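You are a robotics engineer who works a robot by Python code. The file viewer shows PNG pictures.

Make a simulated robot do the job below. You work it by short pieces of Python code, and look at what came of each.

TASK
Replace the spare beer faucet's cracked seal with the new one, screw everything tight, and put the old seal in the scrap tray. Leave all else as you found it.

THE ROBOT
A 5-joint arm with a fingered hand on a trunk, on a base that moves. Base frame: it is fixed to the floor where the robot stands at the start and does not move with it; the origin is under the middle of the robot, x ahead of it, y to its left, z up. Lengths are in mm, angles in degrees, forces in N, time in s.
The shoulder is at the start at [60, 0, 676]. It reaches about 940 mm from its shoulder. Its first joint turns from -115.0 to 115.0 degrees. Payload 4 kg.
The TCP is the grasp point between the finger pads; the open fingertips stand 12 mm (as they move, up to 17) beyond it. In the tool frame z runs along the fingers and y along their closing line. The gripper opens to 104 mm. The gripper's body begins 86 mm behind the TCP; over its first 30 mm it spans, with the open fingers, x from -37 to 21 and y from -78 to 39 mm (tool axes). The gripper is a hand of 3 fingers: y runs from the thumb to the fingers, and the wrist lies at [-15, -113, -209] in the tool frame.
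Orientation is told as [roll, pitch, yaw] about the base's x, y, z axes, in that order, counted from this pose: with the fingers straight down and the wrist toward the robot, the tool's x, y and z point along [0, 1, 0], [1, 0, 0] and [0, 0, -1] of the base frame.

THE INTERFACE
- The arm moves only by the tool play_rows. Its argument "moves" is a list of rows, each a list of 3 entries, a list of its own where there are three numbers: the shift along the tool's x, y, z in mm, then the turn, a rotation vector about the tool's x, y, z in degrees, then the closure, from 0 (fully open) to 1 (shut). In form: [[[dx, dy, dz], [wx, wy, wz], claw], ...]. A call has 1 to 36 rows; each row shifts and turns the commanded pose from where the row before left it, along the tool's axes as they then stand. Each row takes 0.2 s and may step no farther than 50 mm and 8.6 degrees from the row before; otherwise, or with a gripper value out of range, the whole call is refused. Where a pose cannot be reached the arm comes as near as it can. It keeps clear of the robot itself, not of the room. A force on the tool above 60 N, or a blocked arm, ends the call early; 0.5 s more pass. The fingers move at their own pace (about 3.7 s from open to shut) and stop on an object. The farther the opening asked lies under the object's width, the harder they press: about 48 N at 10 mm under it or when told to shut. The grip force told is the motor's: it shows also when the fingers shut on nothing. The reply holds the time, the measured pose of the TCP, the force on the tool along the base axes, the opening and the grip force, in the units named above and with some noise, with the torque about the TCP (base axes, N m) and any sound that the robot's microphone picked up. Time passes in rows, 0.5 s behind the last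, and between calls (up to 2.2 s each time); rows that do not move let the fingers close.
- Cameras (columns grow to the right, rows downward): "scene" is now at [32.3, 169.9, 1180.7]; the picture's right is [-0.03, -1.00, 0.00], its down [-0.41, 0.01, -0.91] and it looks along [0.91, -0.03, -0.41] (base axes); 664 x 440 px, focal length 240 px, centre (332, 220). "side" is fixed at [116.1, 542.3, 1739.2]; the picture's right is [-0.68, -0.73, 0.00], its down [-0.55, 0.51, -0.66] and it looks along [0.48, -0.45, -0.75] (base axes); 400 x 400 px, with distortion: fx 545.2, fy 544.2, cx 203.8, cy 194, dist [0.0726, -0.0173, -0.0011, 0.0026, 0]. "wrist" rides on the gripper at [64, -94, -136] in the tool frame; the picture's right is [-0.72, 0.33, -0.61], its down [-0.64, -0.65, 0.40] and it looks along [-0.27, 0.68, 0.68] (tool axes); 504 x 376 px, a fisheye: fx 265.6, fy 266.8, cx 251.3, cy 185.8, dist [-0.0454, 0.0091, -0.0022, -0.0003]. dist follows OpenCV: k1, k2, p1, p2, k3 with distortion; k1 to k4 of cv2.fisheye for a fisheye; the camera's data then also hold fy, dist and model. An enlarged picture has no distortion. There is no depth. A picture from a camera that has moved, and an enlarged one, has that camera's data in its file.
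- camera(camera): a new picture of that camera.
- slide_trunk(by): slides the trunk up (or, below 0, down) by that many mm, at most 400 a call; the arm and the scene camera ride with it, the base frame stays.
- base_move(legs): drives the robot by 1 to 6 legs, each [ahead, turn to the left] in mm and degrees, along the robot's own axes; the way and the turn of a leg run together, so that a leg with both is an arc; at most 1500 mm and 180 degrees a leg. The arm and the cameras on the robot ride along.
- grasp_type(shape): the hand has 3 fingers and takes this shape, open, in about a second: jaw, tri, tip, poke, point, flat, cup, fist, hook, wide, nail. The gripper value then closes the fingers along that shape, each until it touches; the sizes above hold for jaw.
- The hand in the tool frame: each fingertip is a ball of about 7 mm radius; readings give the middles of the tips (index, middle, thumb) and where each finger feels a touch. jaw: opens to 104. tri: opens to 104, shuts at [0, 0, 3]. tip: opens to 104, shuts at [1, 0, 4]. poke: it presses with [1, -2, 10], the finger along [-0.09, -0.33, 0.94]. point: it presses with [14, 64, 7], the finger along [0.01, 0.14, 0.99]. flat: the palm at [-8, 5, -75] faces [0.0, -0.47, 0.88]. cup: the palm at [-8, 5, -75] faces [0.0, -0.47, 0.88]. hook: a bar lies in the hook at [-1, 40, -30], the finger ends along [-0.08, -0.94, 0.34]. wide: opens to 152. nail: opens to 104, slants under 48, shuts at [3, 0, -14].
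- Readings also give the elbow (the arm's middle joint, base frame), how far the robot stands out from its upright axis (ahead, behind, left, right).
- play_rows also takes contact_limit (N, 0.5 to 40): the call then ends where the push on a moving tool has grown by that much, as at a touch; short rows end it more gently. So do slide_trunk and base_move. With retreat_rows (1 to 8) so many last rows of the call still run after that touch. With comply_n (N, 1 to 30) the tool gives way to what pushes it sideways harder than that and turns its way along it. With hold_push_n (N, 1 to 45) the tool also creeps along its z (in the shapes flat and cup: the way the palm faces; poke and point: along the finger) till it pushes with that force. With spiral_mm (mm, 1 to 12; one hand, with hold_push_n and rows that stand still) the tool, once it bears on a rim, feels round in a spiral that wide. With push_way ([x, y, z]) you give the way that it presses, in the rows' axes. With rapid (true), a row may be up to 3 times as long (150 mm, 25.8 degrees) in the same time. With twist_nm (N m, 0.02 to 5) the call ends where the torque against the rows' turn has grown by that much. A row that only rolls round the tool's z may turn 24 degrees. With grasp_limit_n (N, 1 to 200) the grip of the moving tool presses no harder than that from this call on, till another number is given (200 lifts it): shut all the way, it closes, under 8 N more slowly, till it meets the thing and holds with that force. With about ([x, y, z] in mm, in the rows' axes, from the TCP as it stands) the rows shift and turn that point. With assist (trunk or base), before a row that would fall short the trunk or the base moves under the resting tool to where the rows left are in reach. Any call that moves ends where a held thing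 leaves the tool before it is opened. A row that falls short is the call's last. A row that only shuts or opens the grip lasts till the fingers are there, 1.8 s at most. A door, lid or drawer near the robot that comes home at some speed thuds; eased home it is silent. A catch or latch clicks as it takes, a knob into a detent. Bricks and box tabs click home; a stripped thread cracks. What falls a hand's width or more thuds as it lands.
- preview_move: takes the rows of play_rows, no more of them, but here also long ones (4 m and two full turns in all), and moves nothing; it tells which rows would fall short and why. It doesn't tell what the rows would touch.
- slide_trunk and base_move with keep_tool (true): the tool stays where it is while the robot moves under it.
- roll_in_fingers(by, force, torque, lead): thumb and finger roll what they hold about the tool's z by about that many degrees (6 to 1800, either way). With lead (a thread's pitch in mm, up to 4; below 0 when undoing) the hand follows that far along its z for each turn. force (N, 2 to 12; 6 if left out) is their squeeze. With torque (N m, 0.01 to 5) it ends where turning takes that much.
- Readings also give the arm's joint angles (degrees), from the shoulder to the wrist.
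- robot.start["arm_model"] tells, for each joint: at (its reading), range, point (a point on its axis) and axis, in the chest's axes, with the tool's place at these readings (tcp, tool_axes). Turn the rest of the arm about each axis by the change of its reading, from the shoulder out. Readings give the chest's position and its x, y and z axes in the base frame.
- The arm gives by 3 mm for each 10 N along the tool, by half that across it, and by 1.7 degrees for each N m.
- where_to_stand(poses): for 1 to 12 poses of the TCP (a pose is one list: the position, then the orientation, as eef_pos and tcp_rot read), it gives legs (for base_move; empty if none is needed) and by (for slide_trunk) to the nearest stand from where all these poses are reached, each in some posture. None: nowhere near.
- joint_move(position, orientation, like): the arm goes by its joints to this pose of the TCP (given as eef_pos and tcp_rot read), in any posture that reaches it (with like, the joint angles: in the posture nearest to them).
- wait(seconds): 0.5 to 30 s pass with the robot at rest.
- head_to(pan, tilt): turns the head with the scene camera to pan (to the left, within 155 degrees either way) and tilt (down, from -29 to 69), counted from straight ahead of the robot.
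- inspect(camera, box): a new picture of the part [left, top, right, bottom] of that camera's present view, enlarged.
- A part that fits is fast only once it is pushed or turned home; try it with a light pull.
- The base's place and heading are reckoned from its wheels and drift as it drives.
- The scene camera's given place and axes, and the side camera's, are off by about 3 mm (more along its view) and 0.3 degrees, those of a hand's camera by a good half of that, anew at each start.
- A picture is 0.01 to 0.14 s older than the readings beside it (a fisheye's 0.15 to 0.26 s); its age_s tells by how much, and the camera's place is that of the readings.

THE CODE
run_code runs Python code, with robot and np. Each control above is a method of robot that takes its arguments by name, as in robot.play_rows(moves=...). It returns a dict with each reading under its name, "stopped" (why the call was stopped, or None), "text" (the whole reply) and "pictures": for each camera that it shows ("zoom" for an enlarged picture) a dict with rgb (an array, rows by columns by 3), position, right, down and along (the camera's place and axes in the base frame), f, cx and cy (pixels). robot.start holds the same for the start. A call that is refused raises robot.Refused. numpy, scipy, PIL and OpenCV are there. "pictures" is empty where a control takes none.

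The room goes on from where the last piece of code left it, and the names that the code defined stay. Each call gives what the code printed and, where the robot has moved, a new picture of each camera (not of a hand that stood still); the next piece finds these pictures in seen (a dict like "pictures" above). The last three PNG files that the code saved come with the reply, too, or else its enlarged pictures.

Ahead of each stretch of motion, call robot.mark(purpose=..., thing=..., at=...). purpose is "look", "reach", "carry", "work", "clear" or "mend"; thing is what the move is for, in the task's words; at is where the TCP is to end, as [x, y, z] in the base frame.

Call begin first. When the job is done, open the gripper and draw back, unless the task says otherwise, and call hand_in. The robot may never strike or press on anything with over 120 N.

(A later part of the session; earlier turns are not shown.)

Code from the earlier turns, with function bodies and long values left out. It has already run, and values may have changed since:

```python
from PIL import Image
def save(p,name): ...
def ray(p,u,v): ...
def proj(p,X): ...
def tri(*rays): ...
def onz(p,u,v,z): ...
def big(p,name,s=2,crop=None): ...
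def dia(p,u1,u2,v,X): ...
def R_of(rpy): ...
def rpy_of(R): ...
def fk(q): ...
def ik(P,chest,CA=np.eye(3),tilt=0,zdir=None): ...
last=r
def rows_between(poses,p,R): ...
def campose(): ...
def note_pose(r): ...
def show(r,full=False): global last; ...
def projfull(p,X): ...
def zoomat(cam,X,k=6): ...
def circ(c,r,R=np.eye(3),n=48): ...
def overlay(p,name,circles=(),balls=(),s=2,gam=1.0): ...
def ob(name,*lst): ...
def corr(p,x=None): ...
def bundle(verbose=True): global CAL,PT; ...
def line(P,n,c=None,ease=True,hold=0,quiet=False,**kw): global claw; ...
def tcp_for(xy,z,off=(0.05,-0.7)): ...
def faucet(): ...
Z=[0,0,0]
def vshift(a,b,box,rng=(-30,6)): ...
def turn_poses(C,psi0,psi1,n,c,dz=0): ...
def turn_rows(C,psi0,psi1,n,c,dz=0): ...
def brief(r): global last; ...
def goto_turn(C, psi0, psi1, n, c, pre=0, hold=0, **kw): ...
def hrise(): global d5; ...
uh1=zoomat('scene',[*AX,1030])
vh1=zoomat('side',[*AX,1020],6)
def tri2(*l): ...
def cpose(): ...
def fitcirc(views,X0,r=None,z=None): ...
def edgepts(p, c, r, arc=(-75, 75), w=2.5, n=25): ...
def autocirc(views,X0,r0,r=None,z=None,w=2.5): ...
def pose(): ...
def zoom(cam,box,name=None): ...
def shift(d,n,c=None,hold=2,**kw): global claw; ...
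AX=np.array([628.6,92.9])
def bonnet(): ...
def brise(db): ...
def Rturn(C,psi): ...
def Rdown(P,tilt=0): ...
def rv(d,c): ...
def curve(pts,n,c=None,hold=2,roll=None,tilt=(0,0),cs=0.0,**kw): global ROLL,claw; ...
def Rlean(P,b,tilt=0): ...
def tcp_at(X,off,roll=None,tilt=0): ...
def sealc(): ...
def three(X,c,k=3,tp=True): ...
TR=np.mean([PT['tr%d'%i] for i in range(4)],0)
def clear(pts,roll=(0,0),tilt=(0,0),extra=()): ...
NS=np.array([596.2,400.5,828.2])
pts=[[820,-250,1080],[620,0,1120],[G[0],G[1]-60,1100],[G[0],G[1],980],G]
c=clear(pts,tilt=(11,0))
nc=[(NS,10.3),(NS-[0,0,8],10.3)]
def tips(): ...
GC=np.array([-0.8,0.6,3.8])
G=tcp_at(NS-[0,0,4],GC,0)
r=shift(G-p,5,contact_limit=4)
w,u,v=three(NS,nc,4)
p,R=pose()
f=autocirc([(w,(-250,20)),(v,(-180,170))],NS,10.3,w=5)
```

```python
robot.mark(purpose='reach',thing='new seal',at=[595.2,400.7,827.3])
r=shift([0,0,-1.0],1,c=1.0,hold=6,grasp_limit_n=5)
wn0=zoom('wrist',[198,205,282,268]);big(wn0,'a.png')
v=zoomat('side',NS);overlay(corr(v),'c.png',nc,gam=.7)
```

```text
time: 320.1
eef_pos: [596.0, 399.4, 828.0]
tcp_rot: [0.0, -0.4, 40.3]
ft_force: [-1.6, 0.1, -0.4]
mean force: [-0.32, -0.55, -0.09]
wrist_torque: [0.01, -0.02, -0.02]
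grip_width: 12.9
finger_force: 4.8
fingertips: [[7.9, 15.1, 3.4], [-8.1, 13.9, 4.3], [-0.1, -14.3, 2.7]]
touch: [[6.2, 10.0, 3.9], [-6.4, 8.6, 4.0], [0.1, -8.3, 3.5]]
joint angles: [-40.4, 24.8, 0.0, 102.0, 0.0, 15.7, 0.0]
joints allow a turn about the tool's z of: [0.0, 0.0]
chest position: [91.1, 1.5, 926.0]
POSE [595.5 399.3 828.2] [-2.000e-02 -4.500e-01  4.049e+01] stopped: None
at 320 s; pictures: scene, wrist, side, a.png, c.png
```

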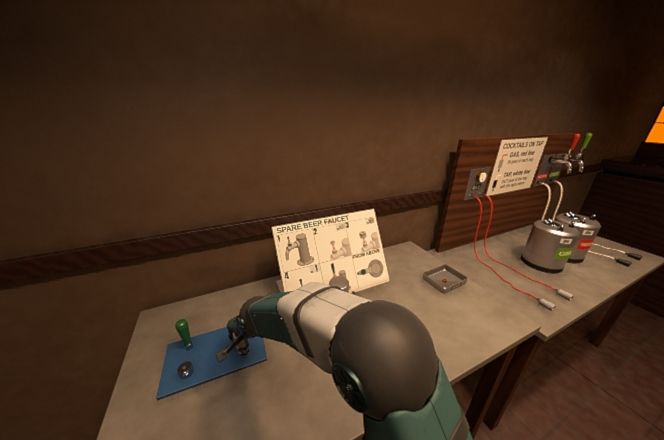

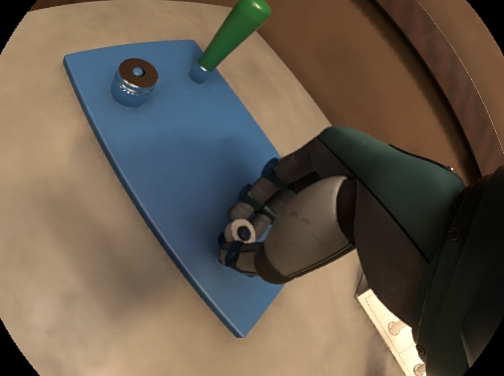

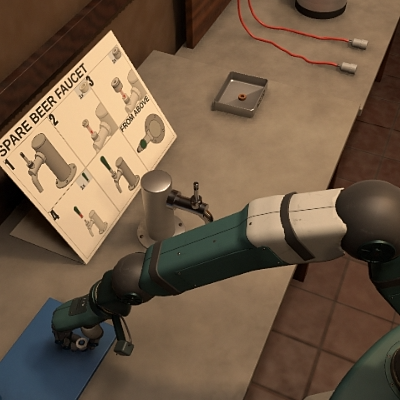

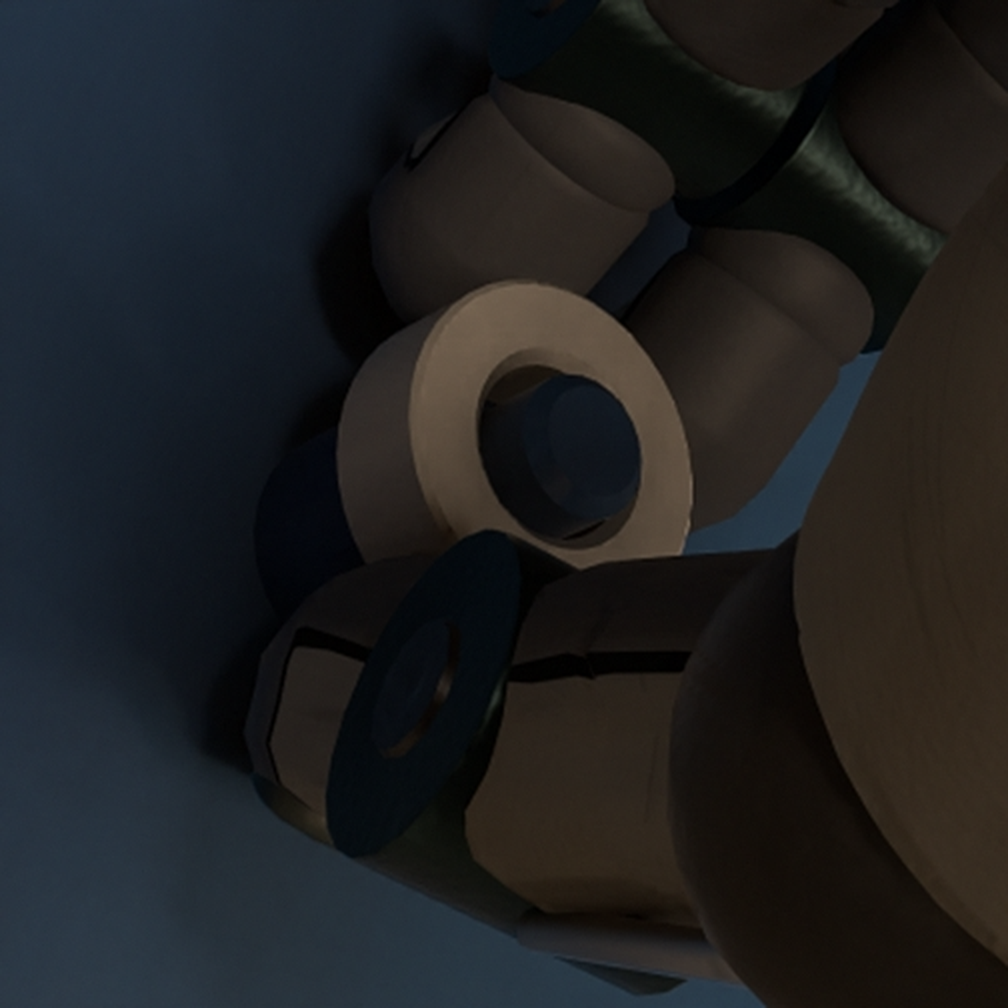

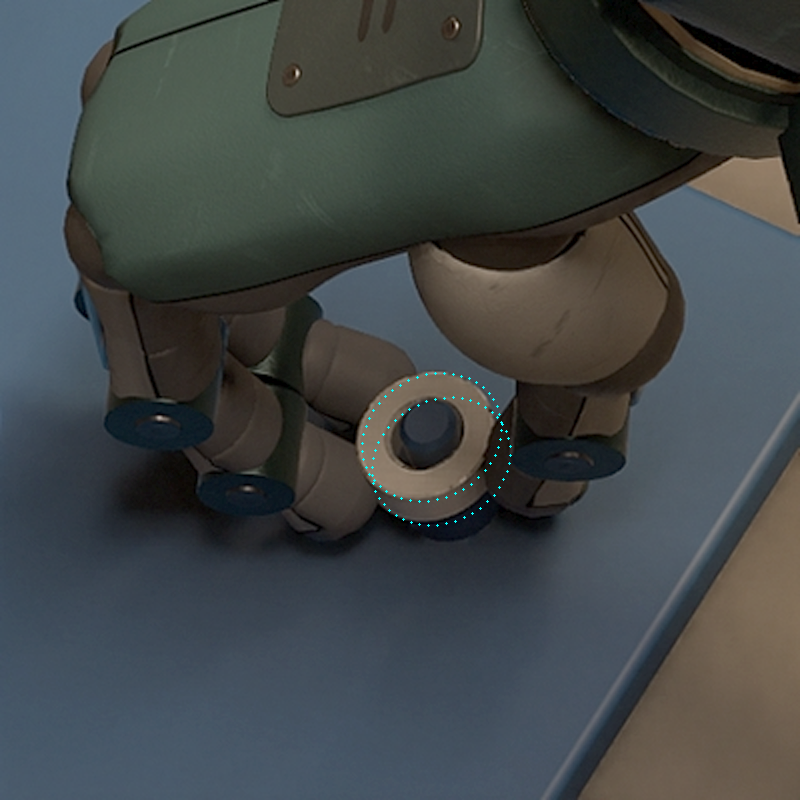

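```python
robot.mark(purpose='carry',thing='new seal',at=[595.5,399.5,848])
r=shift([0,0,20],6,hold=2,contact_limit=4)
wn1=zoom('wrist',[198,205,282,268])
Image.fromarray(np.hstack([wn0['rgb'],wn1['rgb']])).resize((1512,756)).save('a.png')
v=zoomat('side',NS+[0,0,20]);p,R=pose()
f=autocirc([(wn1,(-240,0)),(v,(-250,30))],p+R@np.array([0,1.5,0]),10.3,w=3);print(f);ST=R.T@(f[0][:3]-p);print(ST)
overlay(corr(v),'c.png',[(f[0][:3],f[0][3]),(f[0][:3]-[0,0,8],f[0][3])],gam=.7)
overlay(corr(wn1),'b.png',[(f[0][:3],f[0][3]),(f[0][:3]-[0,0,8],f[0][3])],gam=.7)
```

```text
time: 321.9
eef_pos: [596.2, 400.7, 847.0]
tcp_rot: [0.0, -0.4, 40.6]
ft_force: [-1.0, 0.2, 0.8]
mean force: [-0.02, -0.27, -0.01]
wrist_torque: [0.02, -0.01, -0.02]
grip_width: 12.9
finger_force: 5.0
fingertips: [[7.9, 15.1, 3.4], [-8.1, 13.9, 4.3], [0.9, -13.7, 3.2]]
touch: [[6.6, 9.2, 4.7], [-6.0, 9.2, 4.0], [-0.3, -8.4, 3.4]]
joint angles: [-40.5, 23.2, 0.0, 100.9, 0.0, 18.4, 0.1]
joints allow a turn about the tool's z of: [0.0, 0.0]
chest position: [91.1, 1.6, 926.0]
POSE [595.8 400.  847.6] [ 0.06 -0.46 40.44] stopped: None
(array([596.85, 401.5 , 847.26,  10.27]), 0.204, [16, 19])
[0.5108646  1.75257063 0.3758685 ]
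at 322 s; pictures: scene, wrist, side, a.png, c.png, b.png
```

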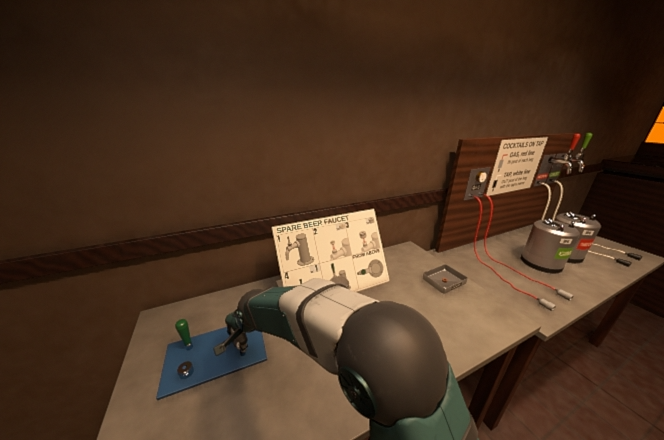

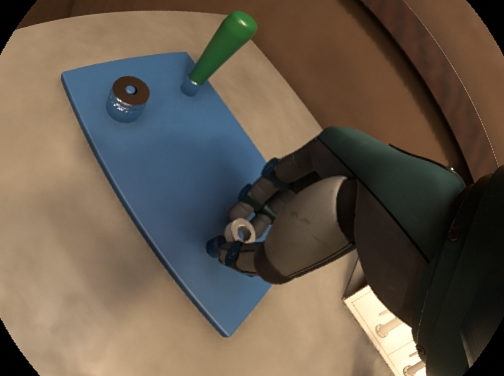

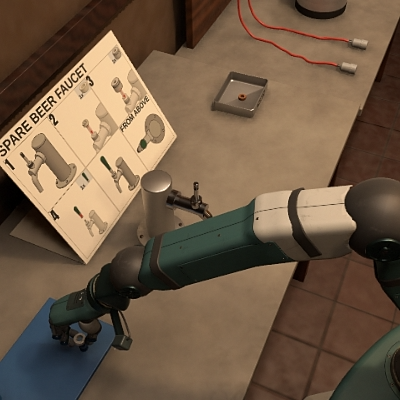

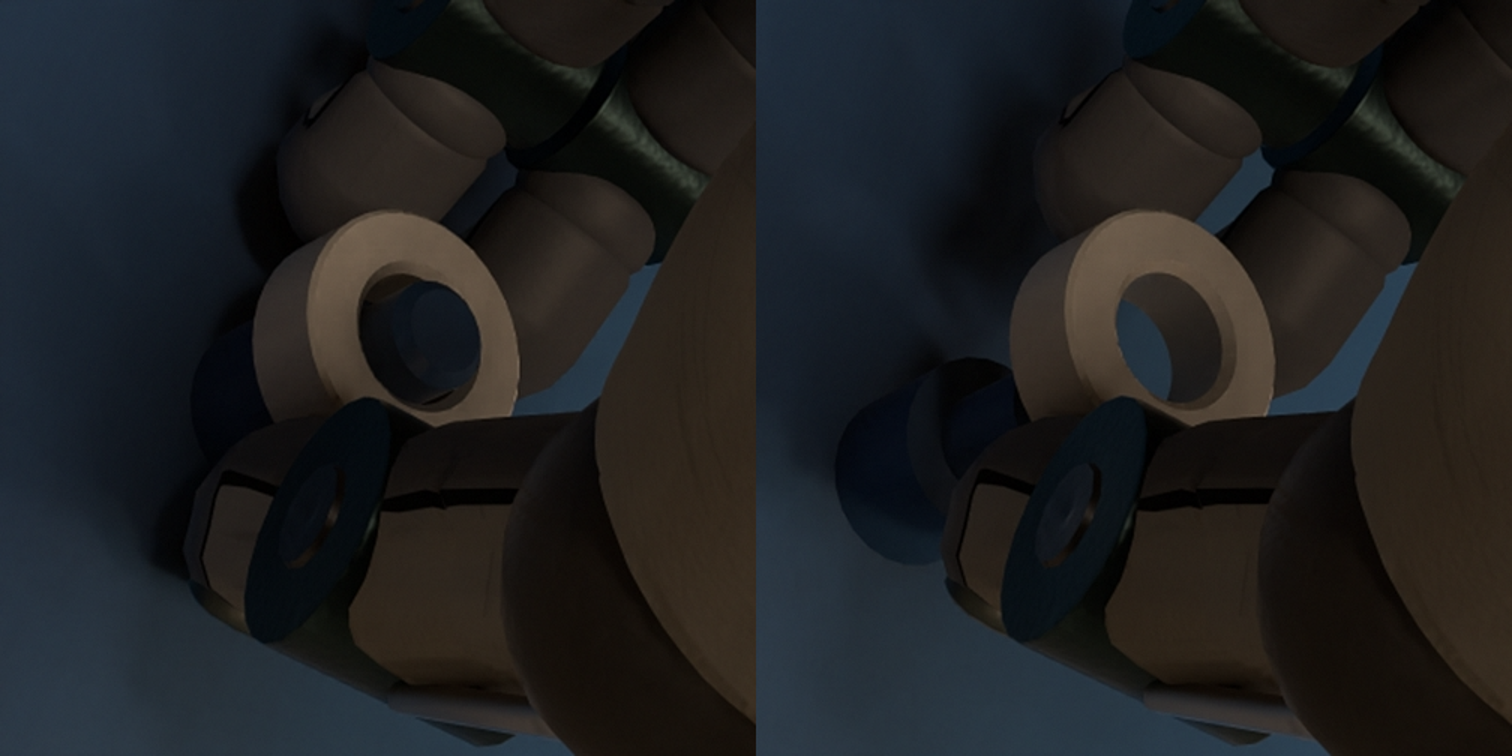

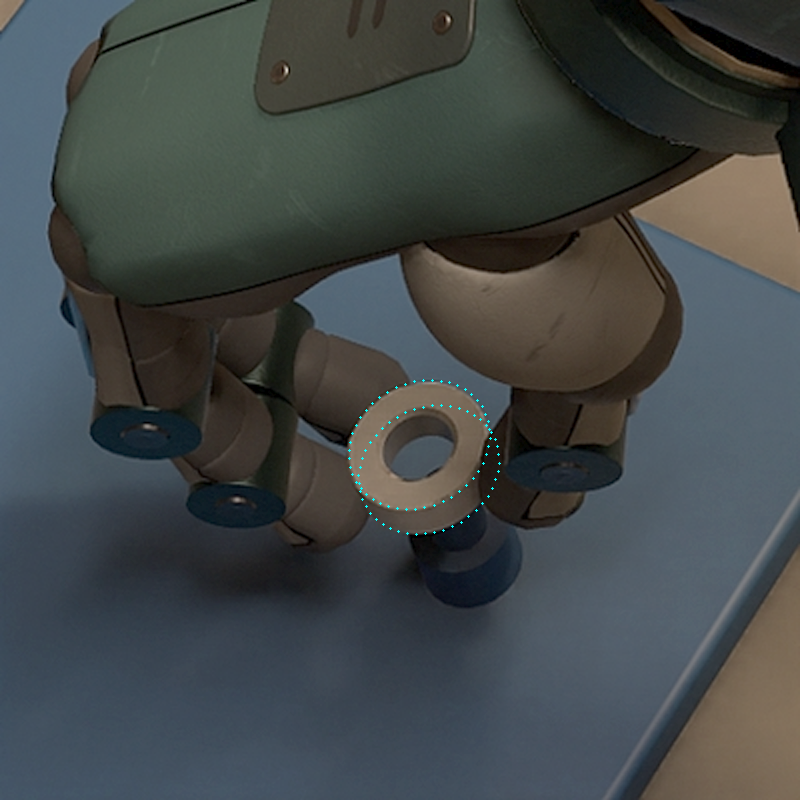

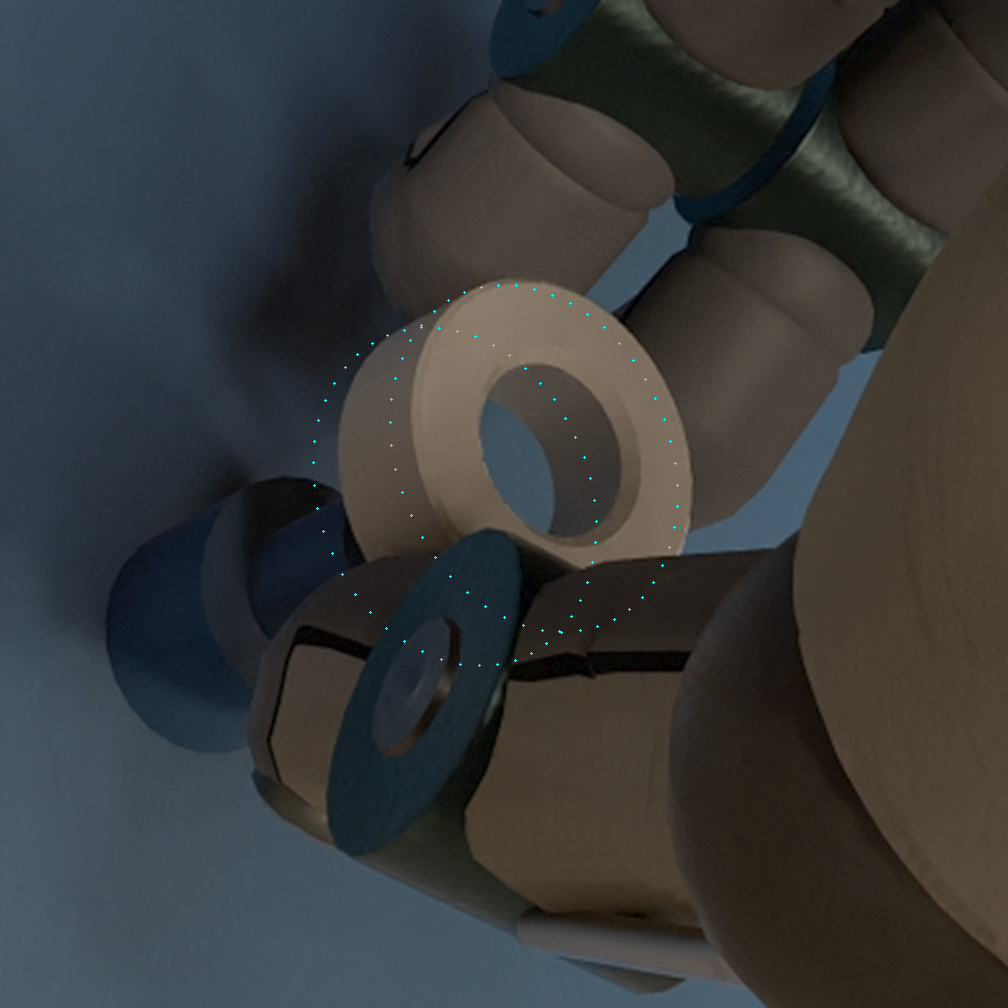

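```python
ST=np.array([-0.1,2.1,-0.2])
G=tcp_at([*AX,1011],ST,0)
pts=[[596,400,990],[610,260,1090],[G[0],G[1],1090],[G[0],G[1],1060],G]
print(clear(pts))
robot.mark(purpose='carry',thing='new seal',at=G.tolist())
r=curve(pts,22)
p,R=pose();X=p+R@ST
w,u,v=three([*AX,1003],[(X,10.3),(X-[0,0,8],10.3),([*AX,952],11)],5,False);print(X)
```

```text
{'tower': 43, 'lever': 0, 'spout': 60, 'handle': 101, 'card': 196}
time: 326.8
eef_pos: [624.4, 92.5, 1009.9]
tcp_rot: [0.0, 0.2, 9.1]
ft_force: [-0.3, 0.1, -0.4]
mean force: [-0.11, 0.37, -0.55]
wrist_torque: [-0.04, 0.0, 0.0]
grip_width: 13.1
finger_force: 5.5
fingertips: [[8.0, 13.8, 4.4], [-8.8, 13.5, 3.3], [-1.0, -15.2, 2.3]]
touch: [[6.4, 9.0, 3.3], [-6.5, 8.3, 4.6], [-0.9, -9.3, 2.9]]
joint angles: [-9.1, -3.5, 0.0, 107.1, 0.0, 39.5, 0.1]
joints allow a turn about the tool's z of: [0.0, 0.0]
chest position: [91.1, 1.5, 926.0]
POSE [ 624.5   91.8 1010.3] [0.12 0.17 9.12] stopped: None
[ 626.57458113   92.05878225 1010.4600105 ]
at 327 s; pictures: scene, wrist, side, a.png, b.png, c.png
```

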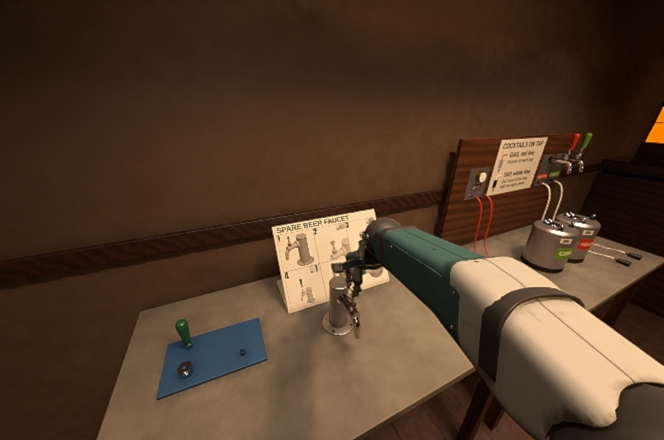

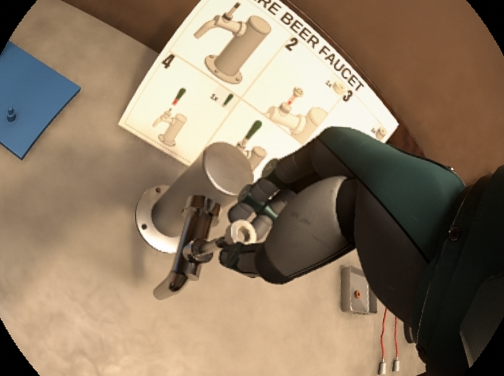

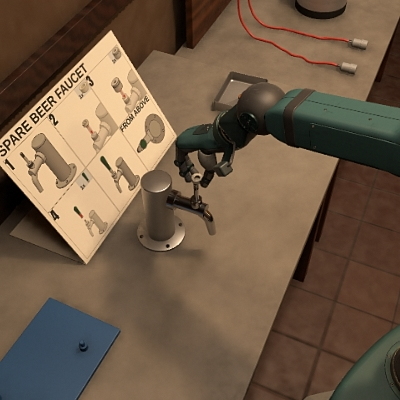

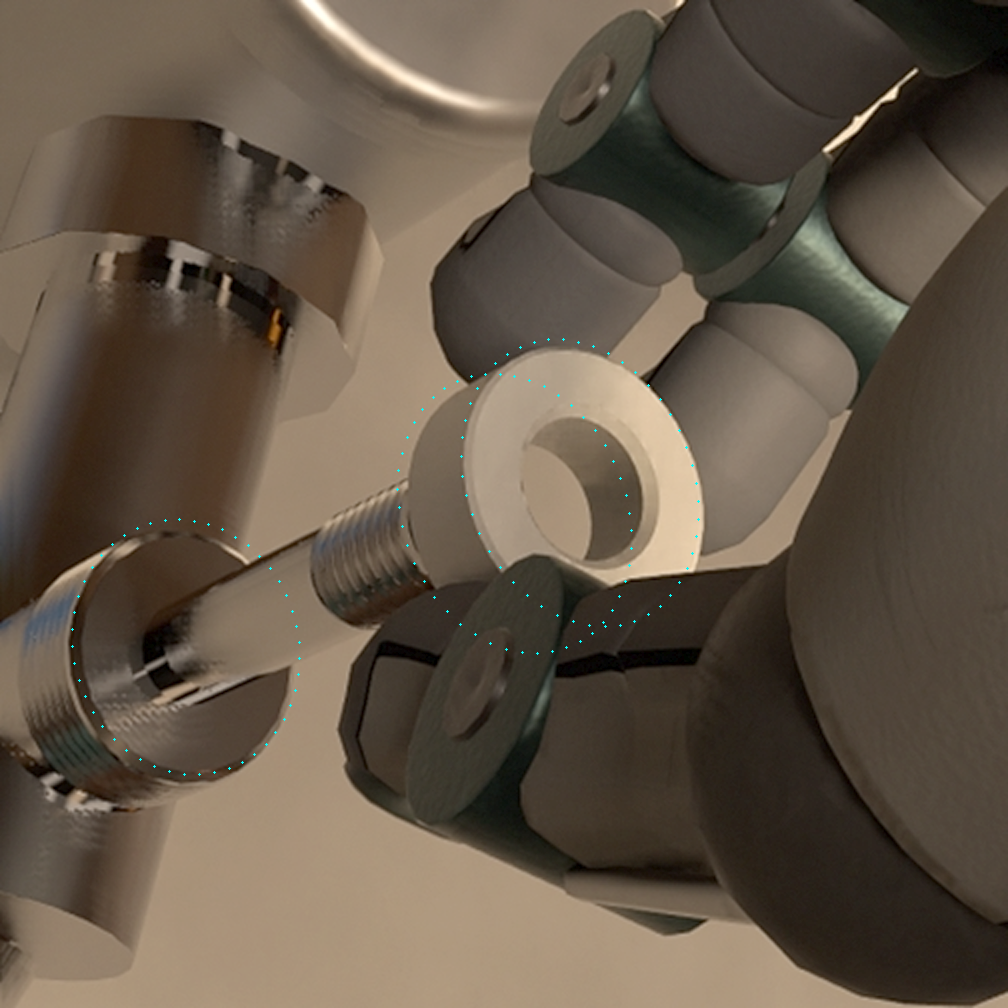

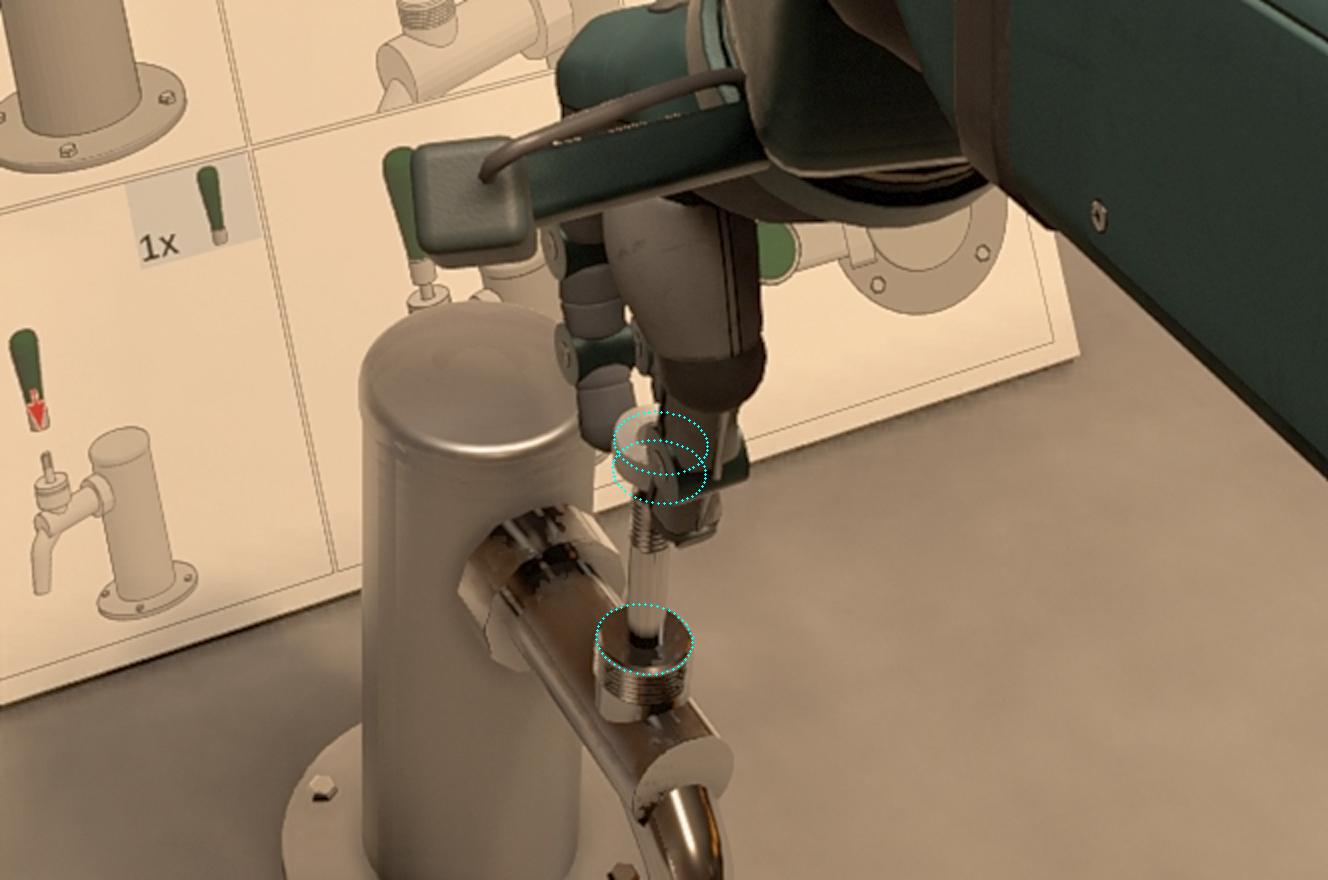

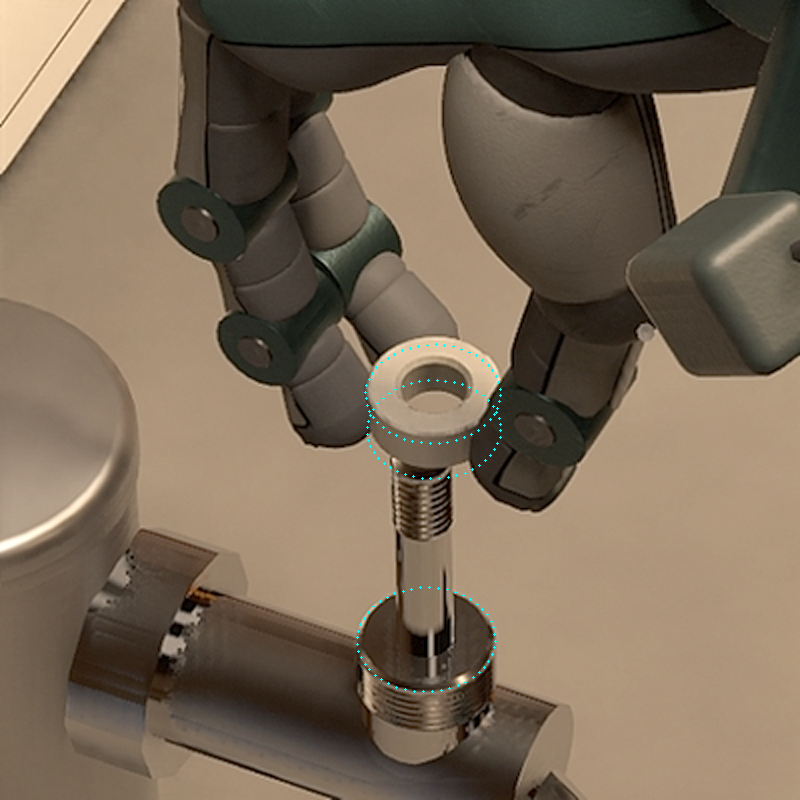

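```python
FULL=(-180,170)
print('lever',autocirc([(vh1,FULL),(uh1,FULL)],[628.4,93,996],3.3,w=1.5),'bonnet ref',autocirc([(vh1,(-160,160)),(uh1,(-160,160))],[628.6,92.9,965],16.2,w=1.5))
print('collar',autocirc([(v,(-140,140)),(u,(-140,140))],[628.6,92.9,952],10.6,w=2),autocirc([(v,(-140,140)),(w,(-140,140))],[628.2,92.7,952],10.6,w=4))
X0=tri2((v,434,385),(w,586,492));print(X0)
f=autocirc([(v,(-260,50)),(u,(-165,-40))],X0[0],10.3,w=3);print('fixed',f)
f2=autocirc([(v,(-260,50)),(w,(-240,0))],X0[0],10.3,w=4);print('side+wrist',f2)
f3=autocirc([(v,(-70,20)),(u,(-80,-30)),(w,(-70,0))],f2[0][:3]-[0,0,7.5],10.3,r=10.3,w=3);print('bottom',f3)
```

```text
lever (array([628.62,  92.9 , 995.68,   3.41]), 0.046, [23, 21]) bonnet ref (array([628.57,  92.94, 965.41,  16.27]), 0.156, [25, 22])
collar (array([628.56,  92.88, 951.79,  10.74]), 0.188, [20, 21]) (array([628.11,  92.96, 951.8 ,  10.62]), 0.262, [25, 21])
(array([ 627.4,   90.8, 1009.8]), [0.7, 0.7])
fixed (array([ 625.81,   92.45, 1013.01,   10.31]), 0.086, [25, 22])
side+wrist (array([ 628.93,   89.68, 1008.4 ,   10.37]), 0.105, [25, 12])
bottom (array([ 627.45,   91.08, 1003.6 ,   10.3 ]), 0.231, [23, 24, 18])
at 327 s; pictures: none, as the robot has not moved
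```

```python
robot.mark(purpose='carry',thing='new seal',at=[627,92.4,1004])
p0=pose()[0]
r=shift([2.5,0.7,-6],3,contact_limit=2.5)
w=zoomat('wrist',[*AX,1000],5);u=zoomat('scene',[*AX,1003]);v=zoomat('side',[*AX,1003])
g=np.array([626.0,92.3,1012.7])+pose()[0]-p0
f=autocirc([(v,(-260,50)),(u,(-165,-40))],g,10.3,r=10.3,w=4);print(g,'fixed',f)
X=f[0][:3];c=[(X,10.3),(X-[0,0,7.5],10.3),([*AX,952],10.7)]
def pair(u,v,c,X,name,h=60,s=6,gam=.7):
    ims=[]
    for q in (u,v):
        overlay(corr(q),'tmp_.jpg',c,s=s,gam=gam);a,b=(proj(corr(q),X)*s).astype(int)
        ims.append(np.array(Image.open('tmp_.jpg').crop((a-h*s,b-h*s,a+h*s,b+h*s))))
    Image.fromarray(np.hstack(ims)).save(name)
pair(u,v,c,X,'b.png');overlay(corr(w),'a.png',c,gam=.7)
```

```text
time: 328.0
eef_pos: [628.8, 93.4, 1005.2]
tcp_rot: [0.0, 0.2, 9.1]
ft_force: [-0.4, -0.4, -0.2]
mean force: [-0.03, -0.29, 0.08]
wrist_torque: [-0.01, -0.02, 0.01]
grip_width: 13.1
finger_force: 5.1
fingertips: [[8.0, 13.8, 4.4], [-9.2, 13.6, 4.6], [-1.0, -14.3, 2.8]]
touch: [[6.4, 10.0, 4.3], [-6.4, 9.0, 4.1], [-1.8, -9.2, 2.6]]
joint angles: [-9.2, -2.7, 0.0, 107.1, 0.0, 38.8, 0.2]
joints allow a turn about the tool's z of: [0.0, 0.0]
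chest position: [91.1, 1.5, 926.0]
POSE [ 629.4   93.2 1005.2] [0.08 0.23 9.2 ] stopped: None
[ 630.87482759   93.71695518 1007.67490117] fixed (array([ 629.8 ,   93.79, 1008.36,   10.28]), 0.092, [25, 25])
at 328 s; pictures: scene, wrist, side, b.png, a.png
```

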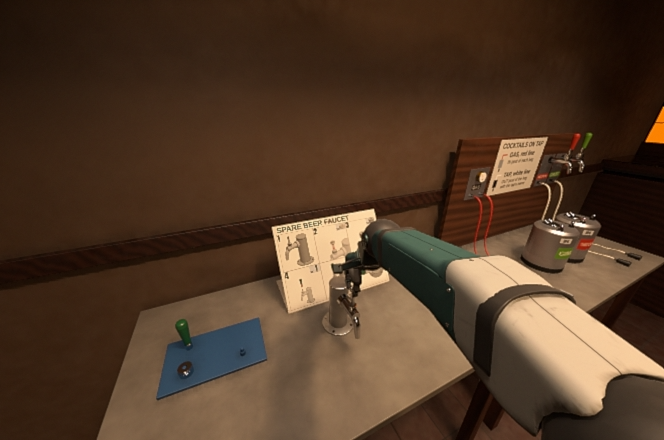

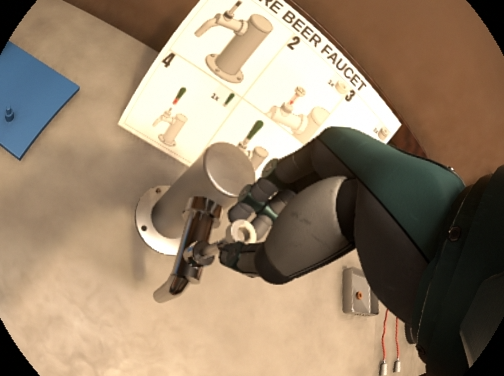

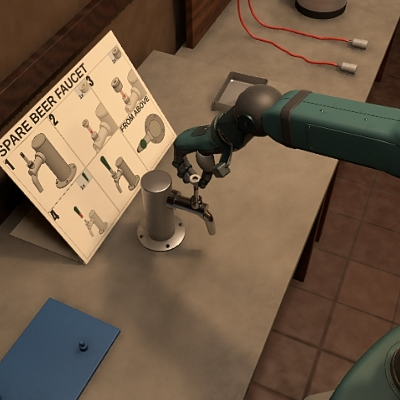

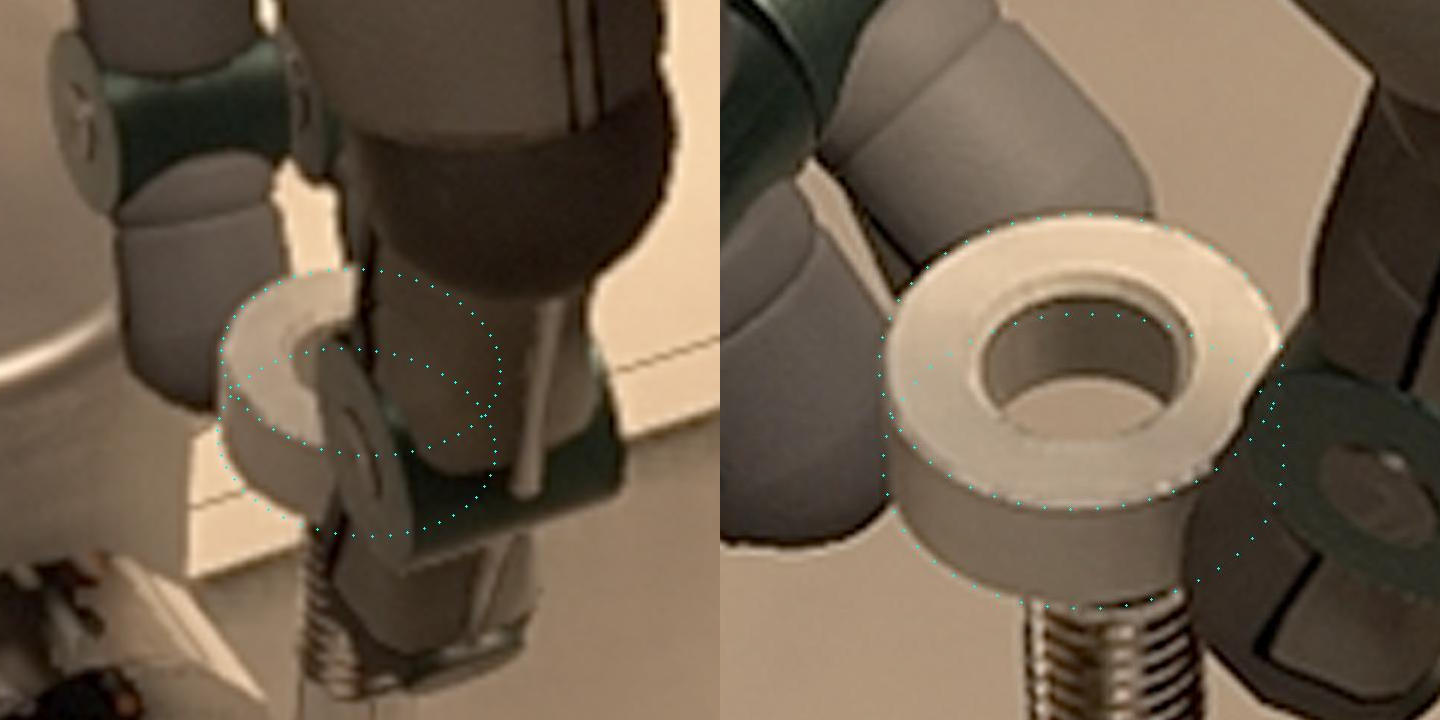

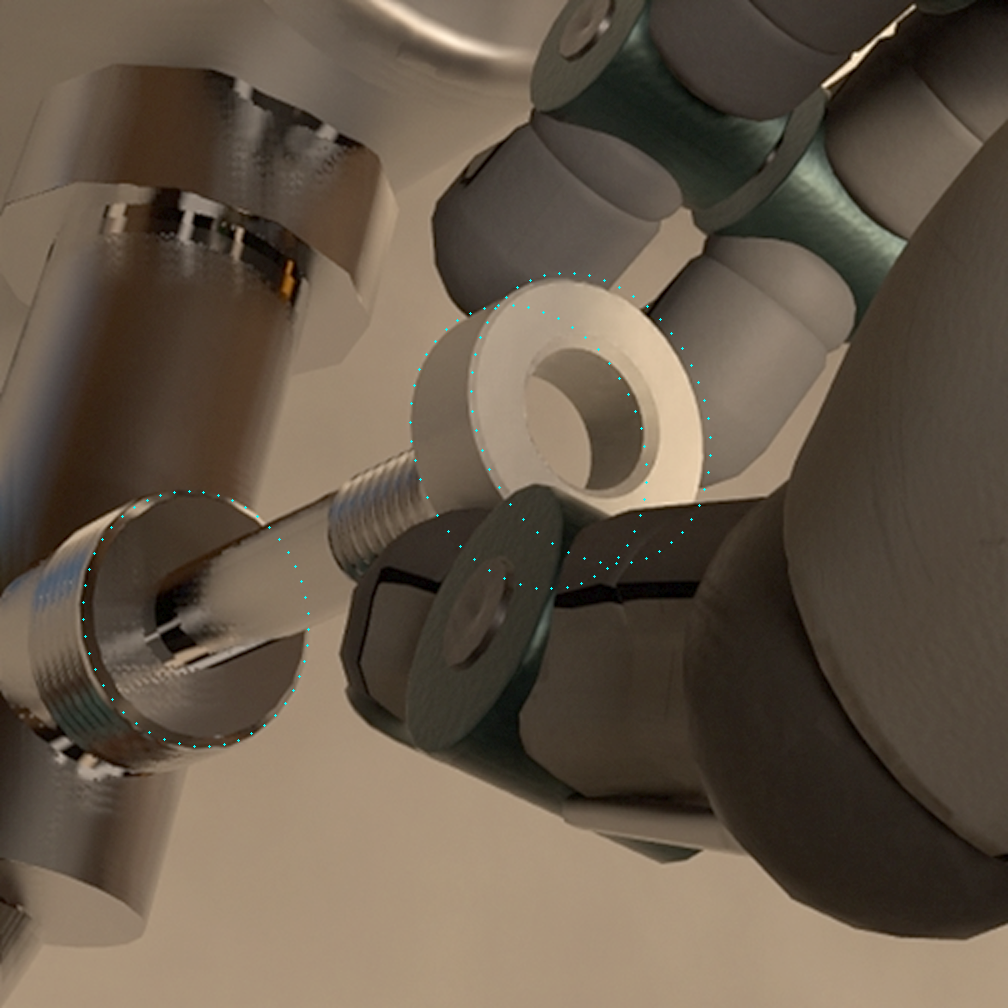

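```python
robot.mark(purpose='carry',thing='new seal',at=[628,92.4,990])
p0,R=pose()
r=robot.play_rows(moves=[rv([-1.0,-0.8,-2],1.0)]+[rv([0,0,-1.5],1.0)]*8+[[Z,Z,1.0]]*2,contact_limit=2.0);show(r)
w=zoomat('wrist',[*AX,990],5);u=zoomat('scene',[*AX,990]);v=zoomat('side',[*AX,990])
g=X+pose()[0]-p0
f=autocirc([(v,(-260,50)),(u,(-165,-40))],g,10.3,r=10.3,w=4);print(g,'fixed',f)
X=f[0][:3];c=[(X,10.3),(X-[0,0,7.5],10.3),([*AX,952],10.7)]
pair(u,v,c,X,'b.png');overlay(corr(w),'a.png',c,gam=.7)
```

```text
time: 330.4
eef_pos: [627.4, 92.1, 991.2]
tcp_rot: [0.0, 0.2, 9.1]
ft_force: [0.1, 0.5, 0.7]
mean force: [-0.05, -0.02, -0.3]
wrist_torque: [-0.01, 0.02, -0.02]
grip_width: 13.2
finger_force: 4.3
fingertips: [[8.0, 13.8, 4.4], [-9.2, 13.6, 4.6], [-1.0, -14.3, 2.8]]
touch: [[5.2, 9.7, 4.0], [-5.7, 9.5, 4.3], [-0.8, -7.7, 3.2]]
joint angles: [-9.1, -2.6, 0.0, 109.3, 0.0, 36.5, 0.1]
joints allow a turn about the tool's z of: [0.0, 0.0]
chest position: [91.1, 1.5, 926.0]
POSE [627.3  91.8 991.7] [0.   0.18 9.03] stopped: None
[627.75397254  92.30490592 994.79619732] fixed (array([628.19,  92.8 , 994.17,  10.27]), 0.124, [24, 25])
at 330 s; pictures: scene, wrist, side, b.png, a.png
```

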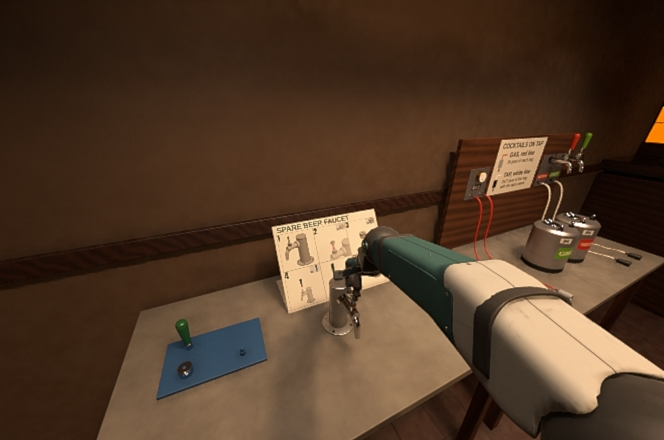

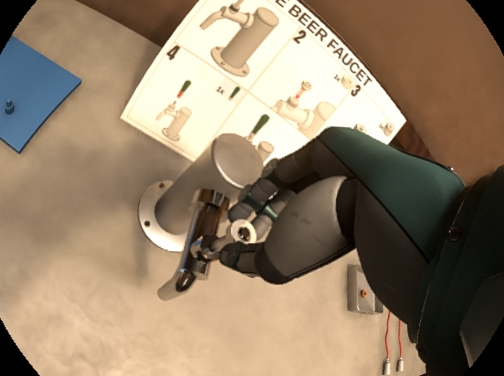

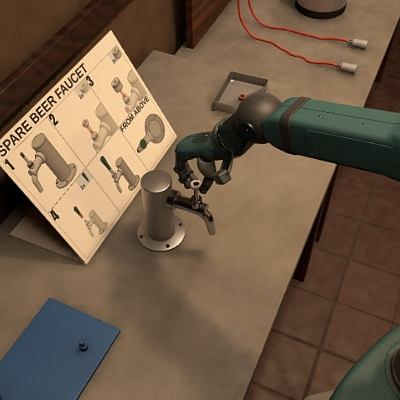

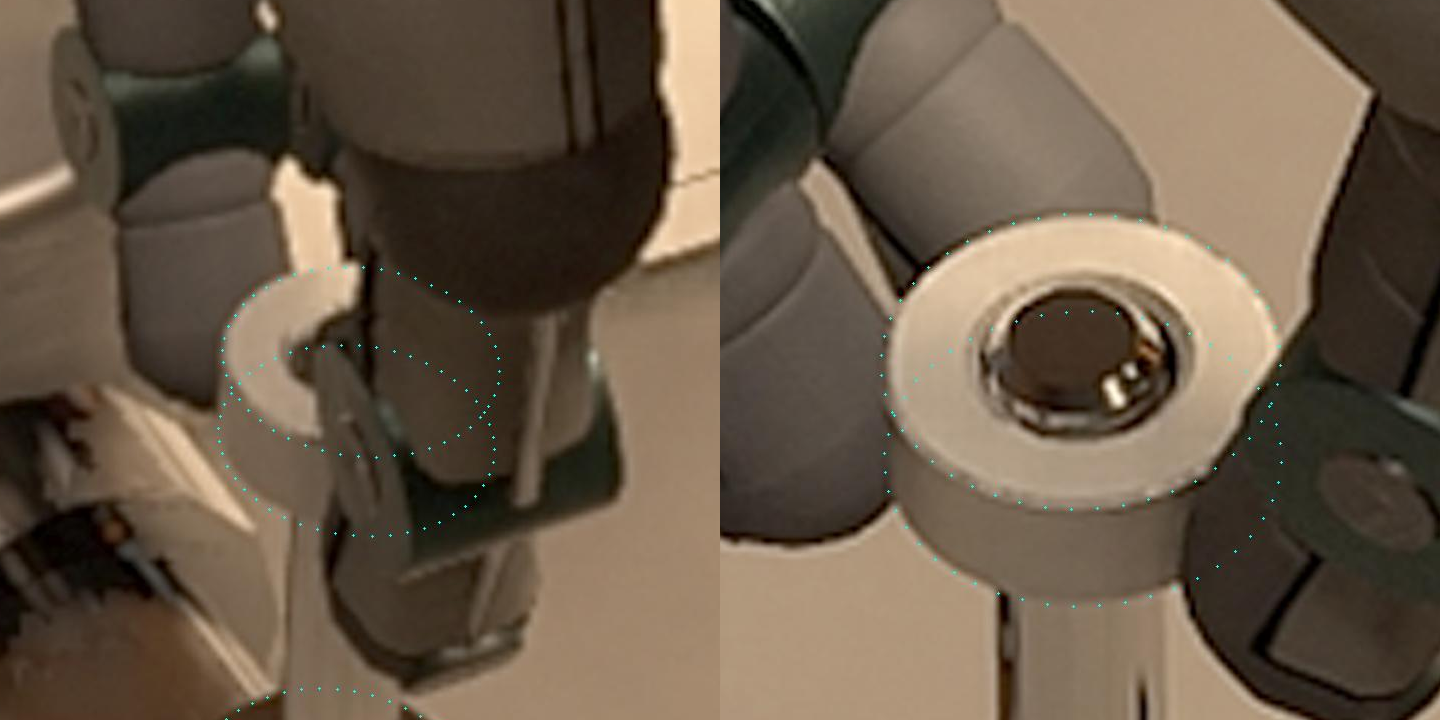

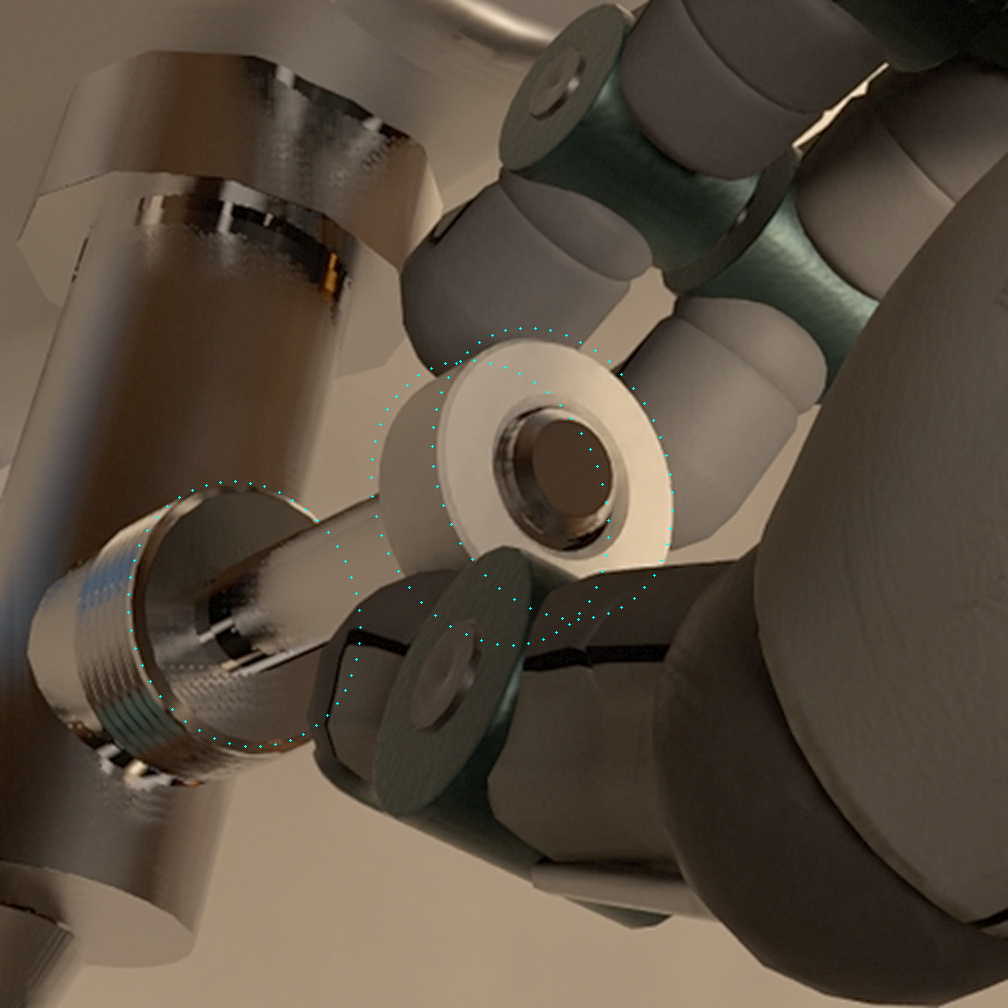

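```python
robot.mark(purpose='carry',thing='new seal',at=[627.6,92,957.5])
r=shift([0.2,0,-36],14,contact_limit=2.5)
w,u,v=three([*AX,962],[([*AX,959.7],10.3),([*AX,952],10.3)],4,False)
```

```text
time: 333.5
eef_pos: [628.9, 90.7, 961.9]
tcp_rot: [0.0, 0.2, 9.1]
ft_force: [0.6, -0.6, 0.8]
wrist_torque: [-0.01, -0.02, 0.02]
grip_width: 11.8
finger_force: 5.7
fingertips: [[8.9, 13.9, 4.0], [-8.4, 14.7, 4.2], [-1.0, -14.3, 2.8]]
touch: [[6.3, 10.4, 4.0], [-5.5, 9.8, 5.9], [0.1, -9.4, 3.2]]
joint angles: [-9.1, -1.4, 0.0, 112.8, 0.0, 31.8, 0.1]
joints allow a turn about the tool's z of: [0.0, 0.0]
chest position: [91.2, 1.4, 926.0]
stopped in row 13: the force on the tool changed by as much as was asked; the commanded pose now lies on the row's line, as far along as the tool got
POSE [628.1  91.7 962.6] [0.09 0.24 9.03] stopped: stopped in row 13: the force on the tool changed by as much as was asked; the commanded pose now lies on the row's line, as far along as the tool got
at 334 s; pictures: scene, wrist, side, a.png, b.png, c.png
```

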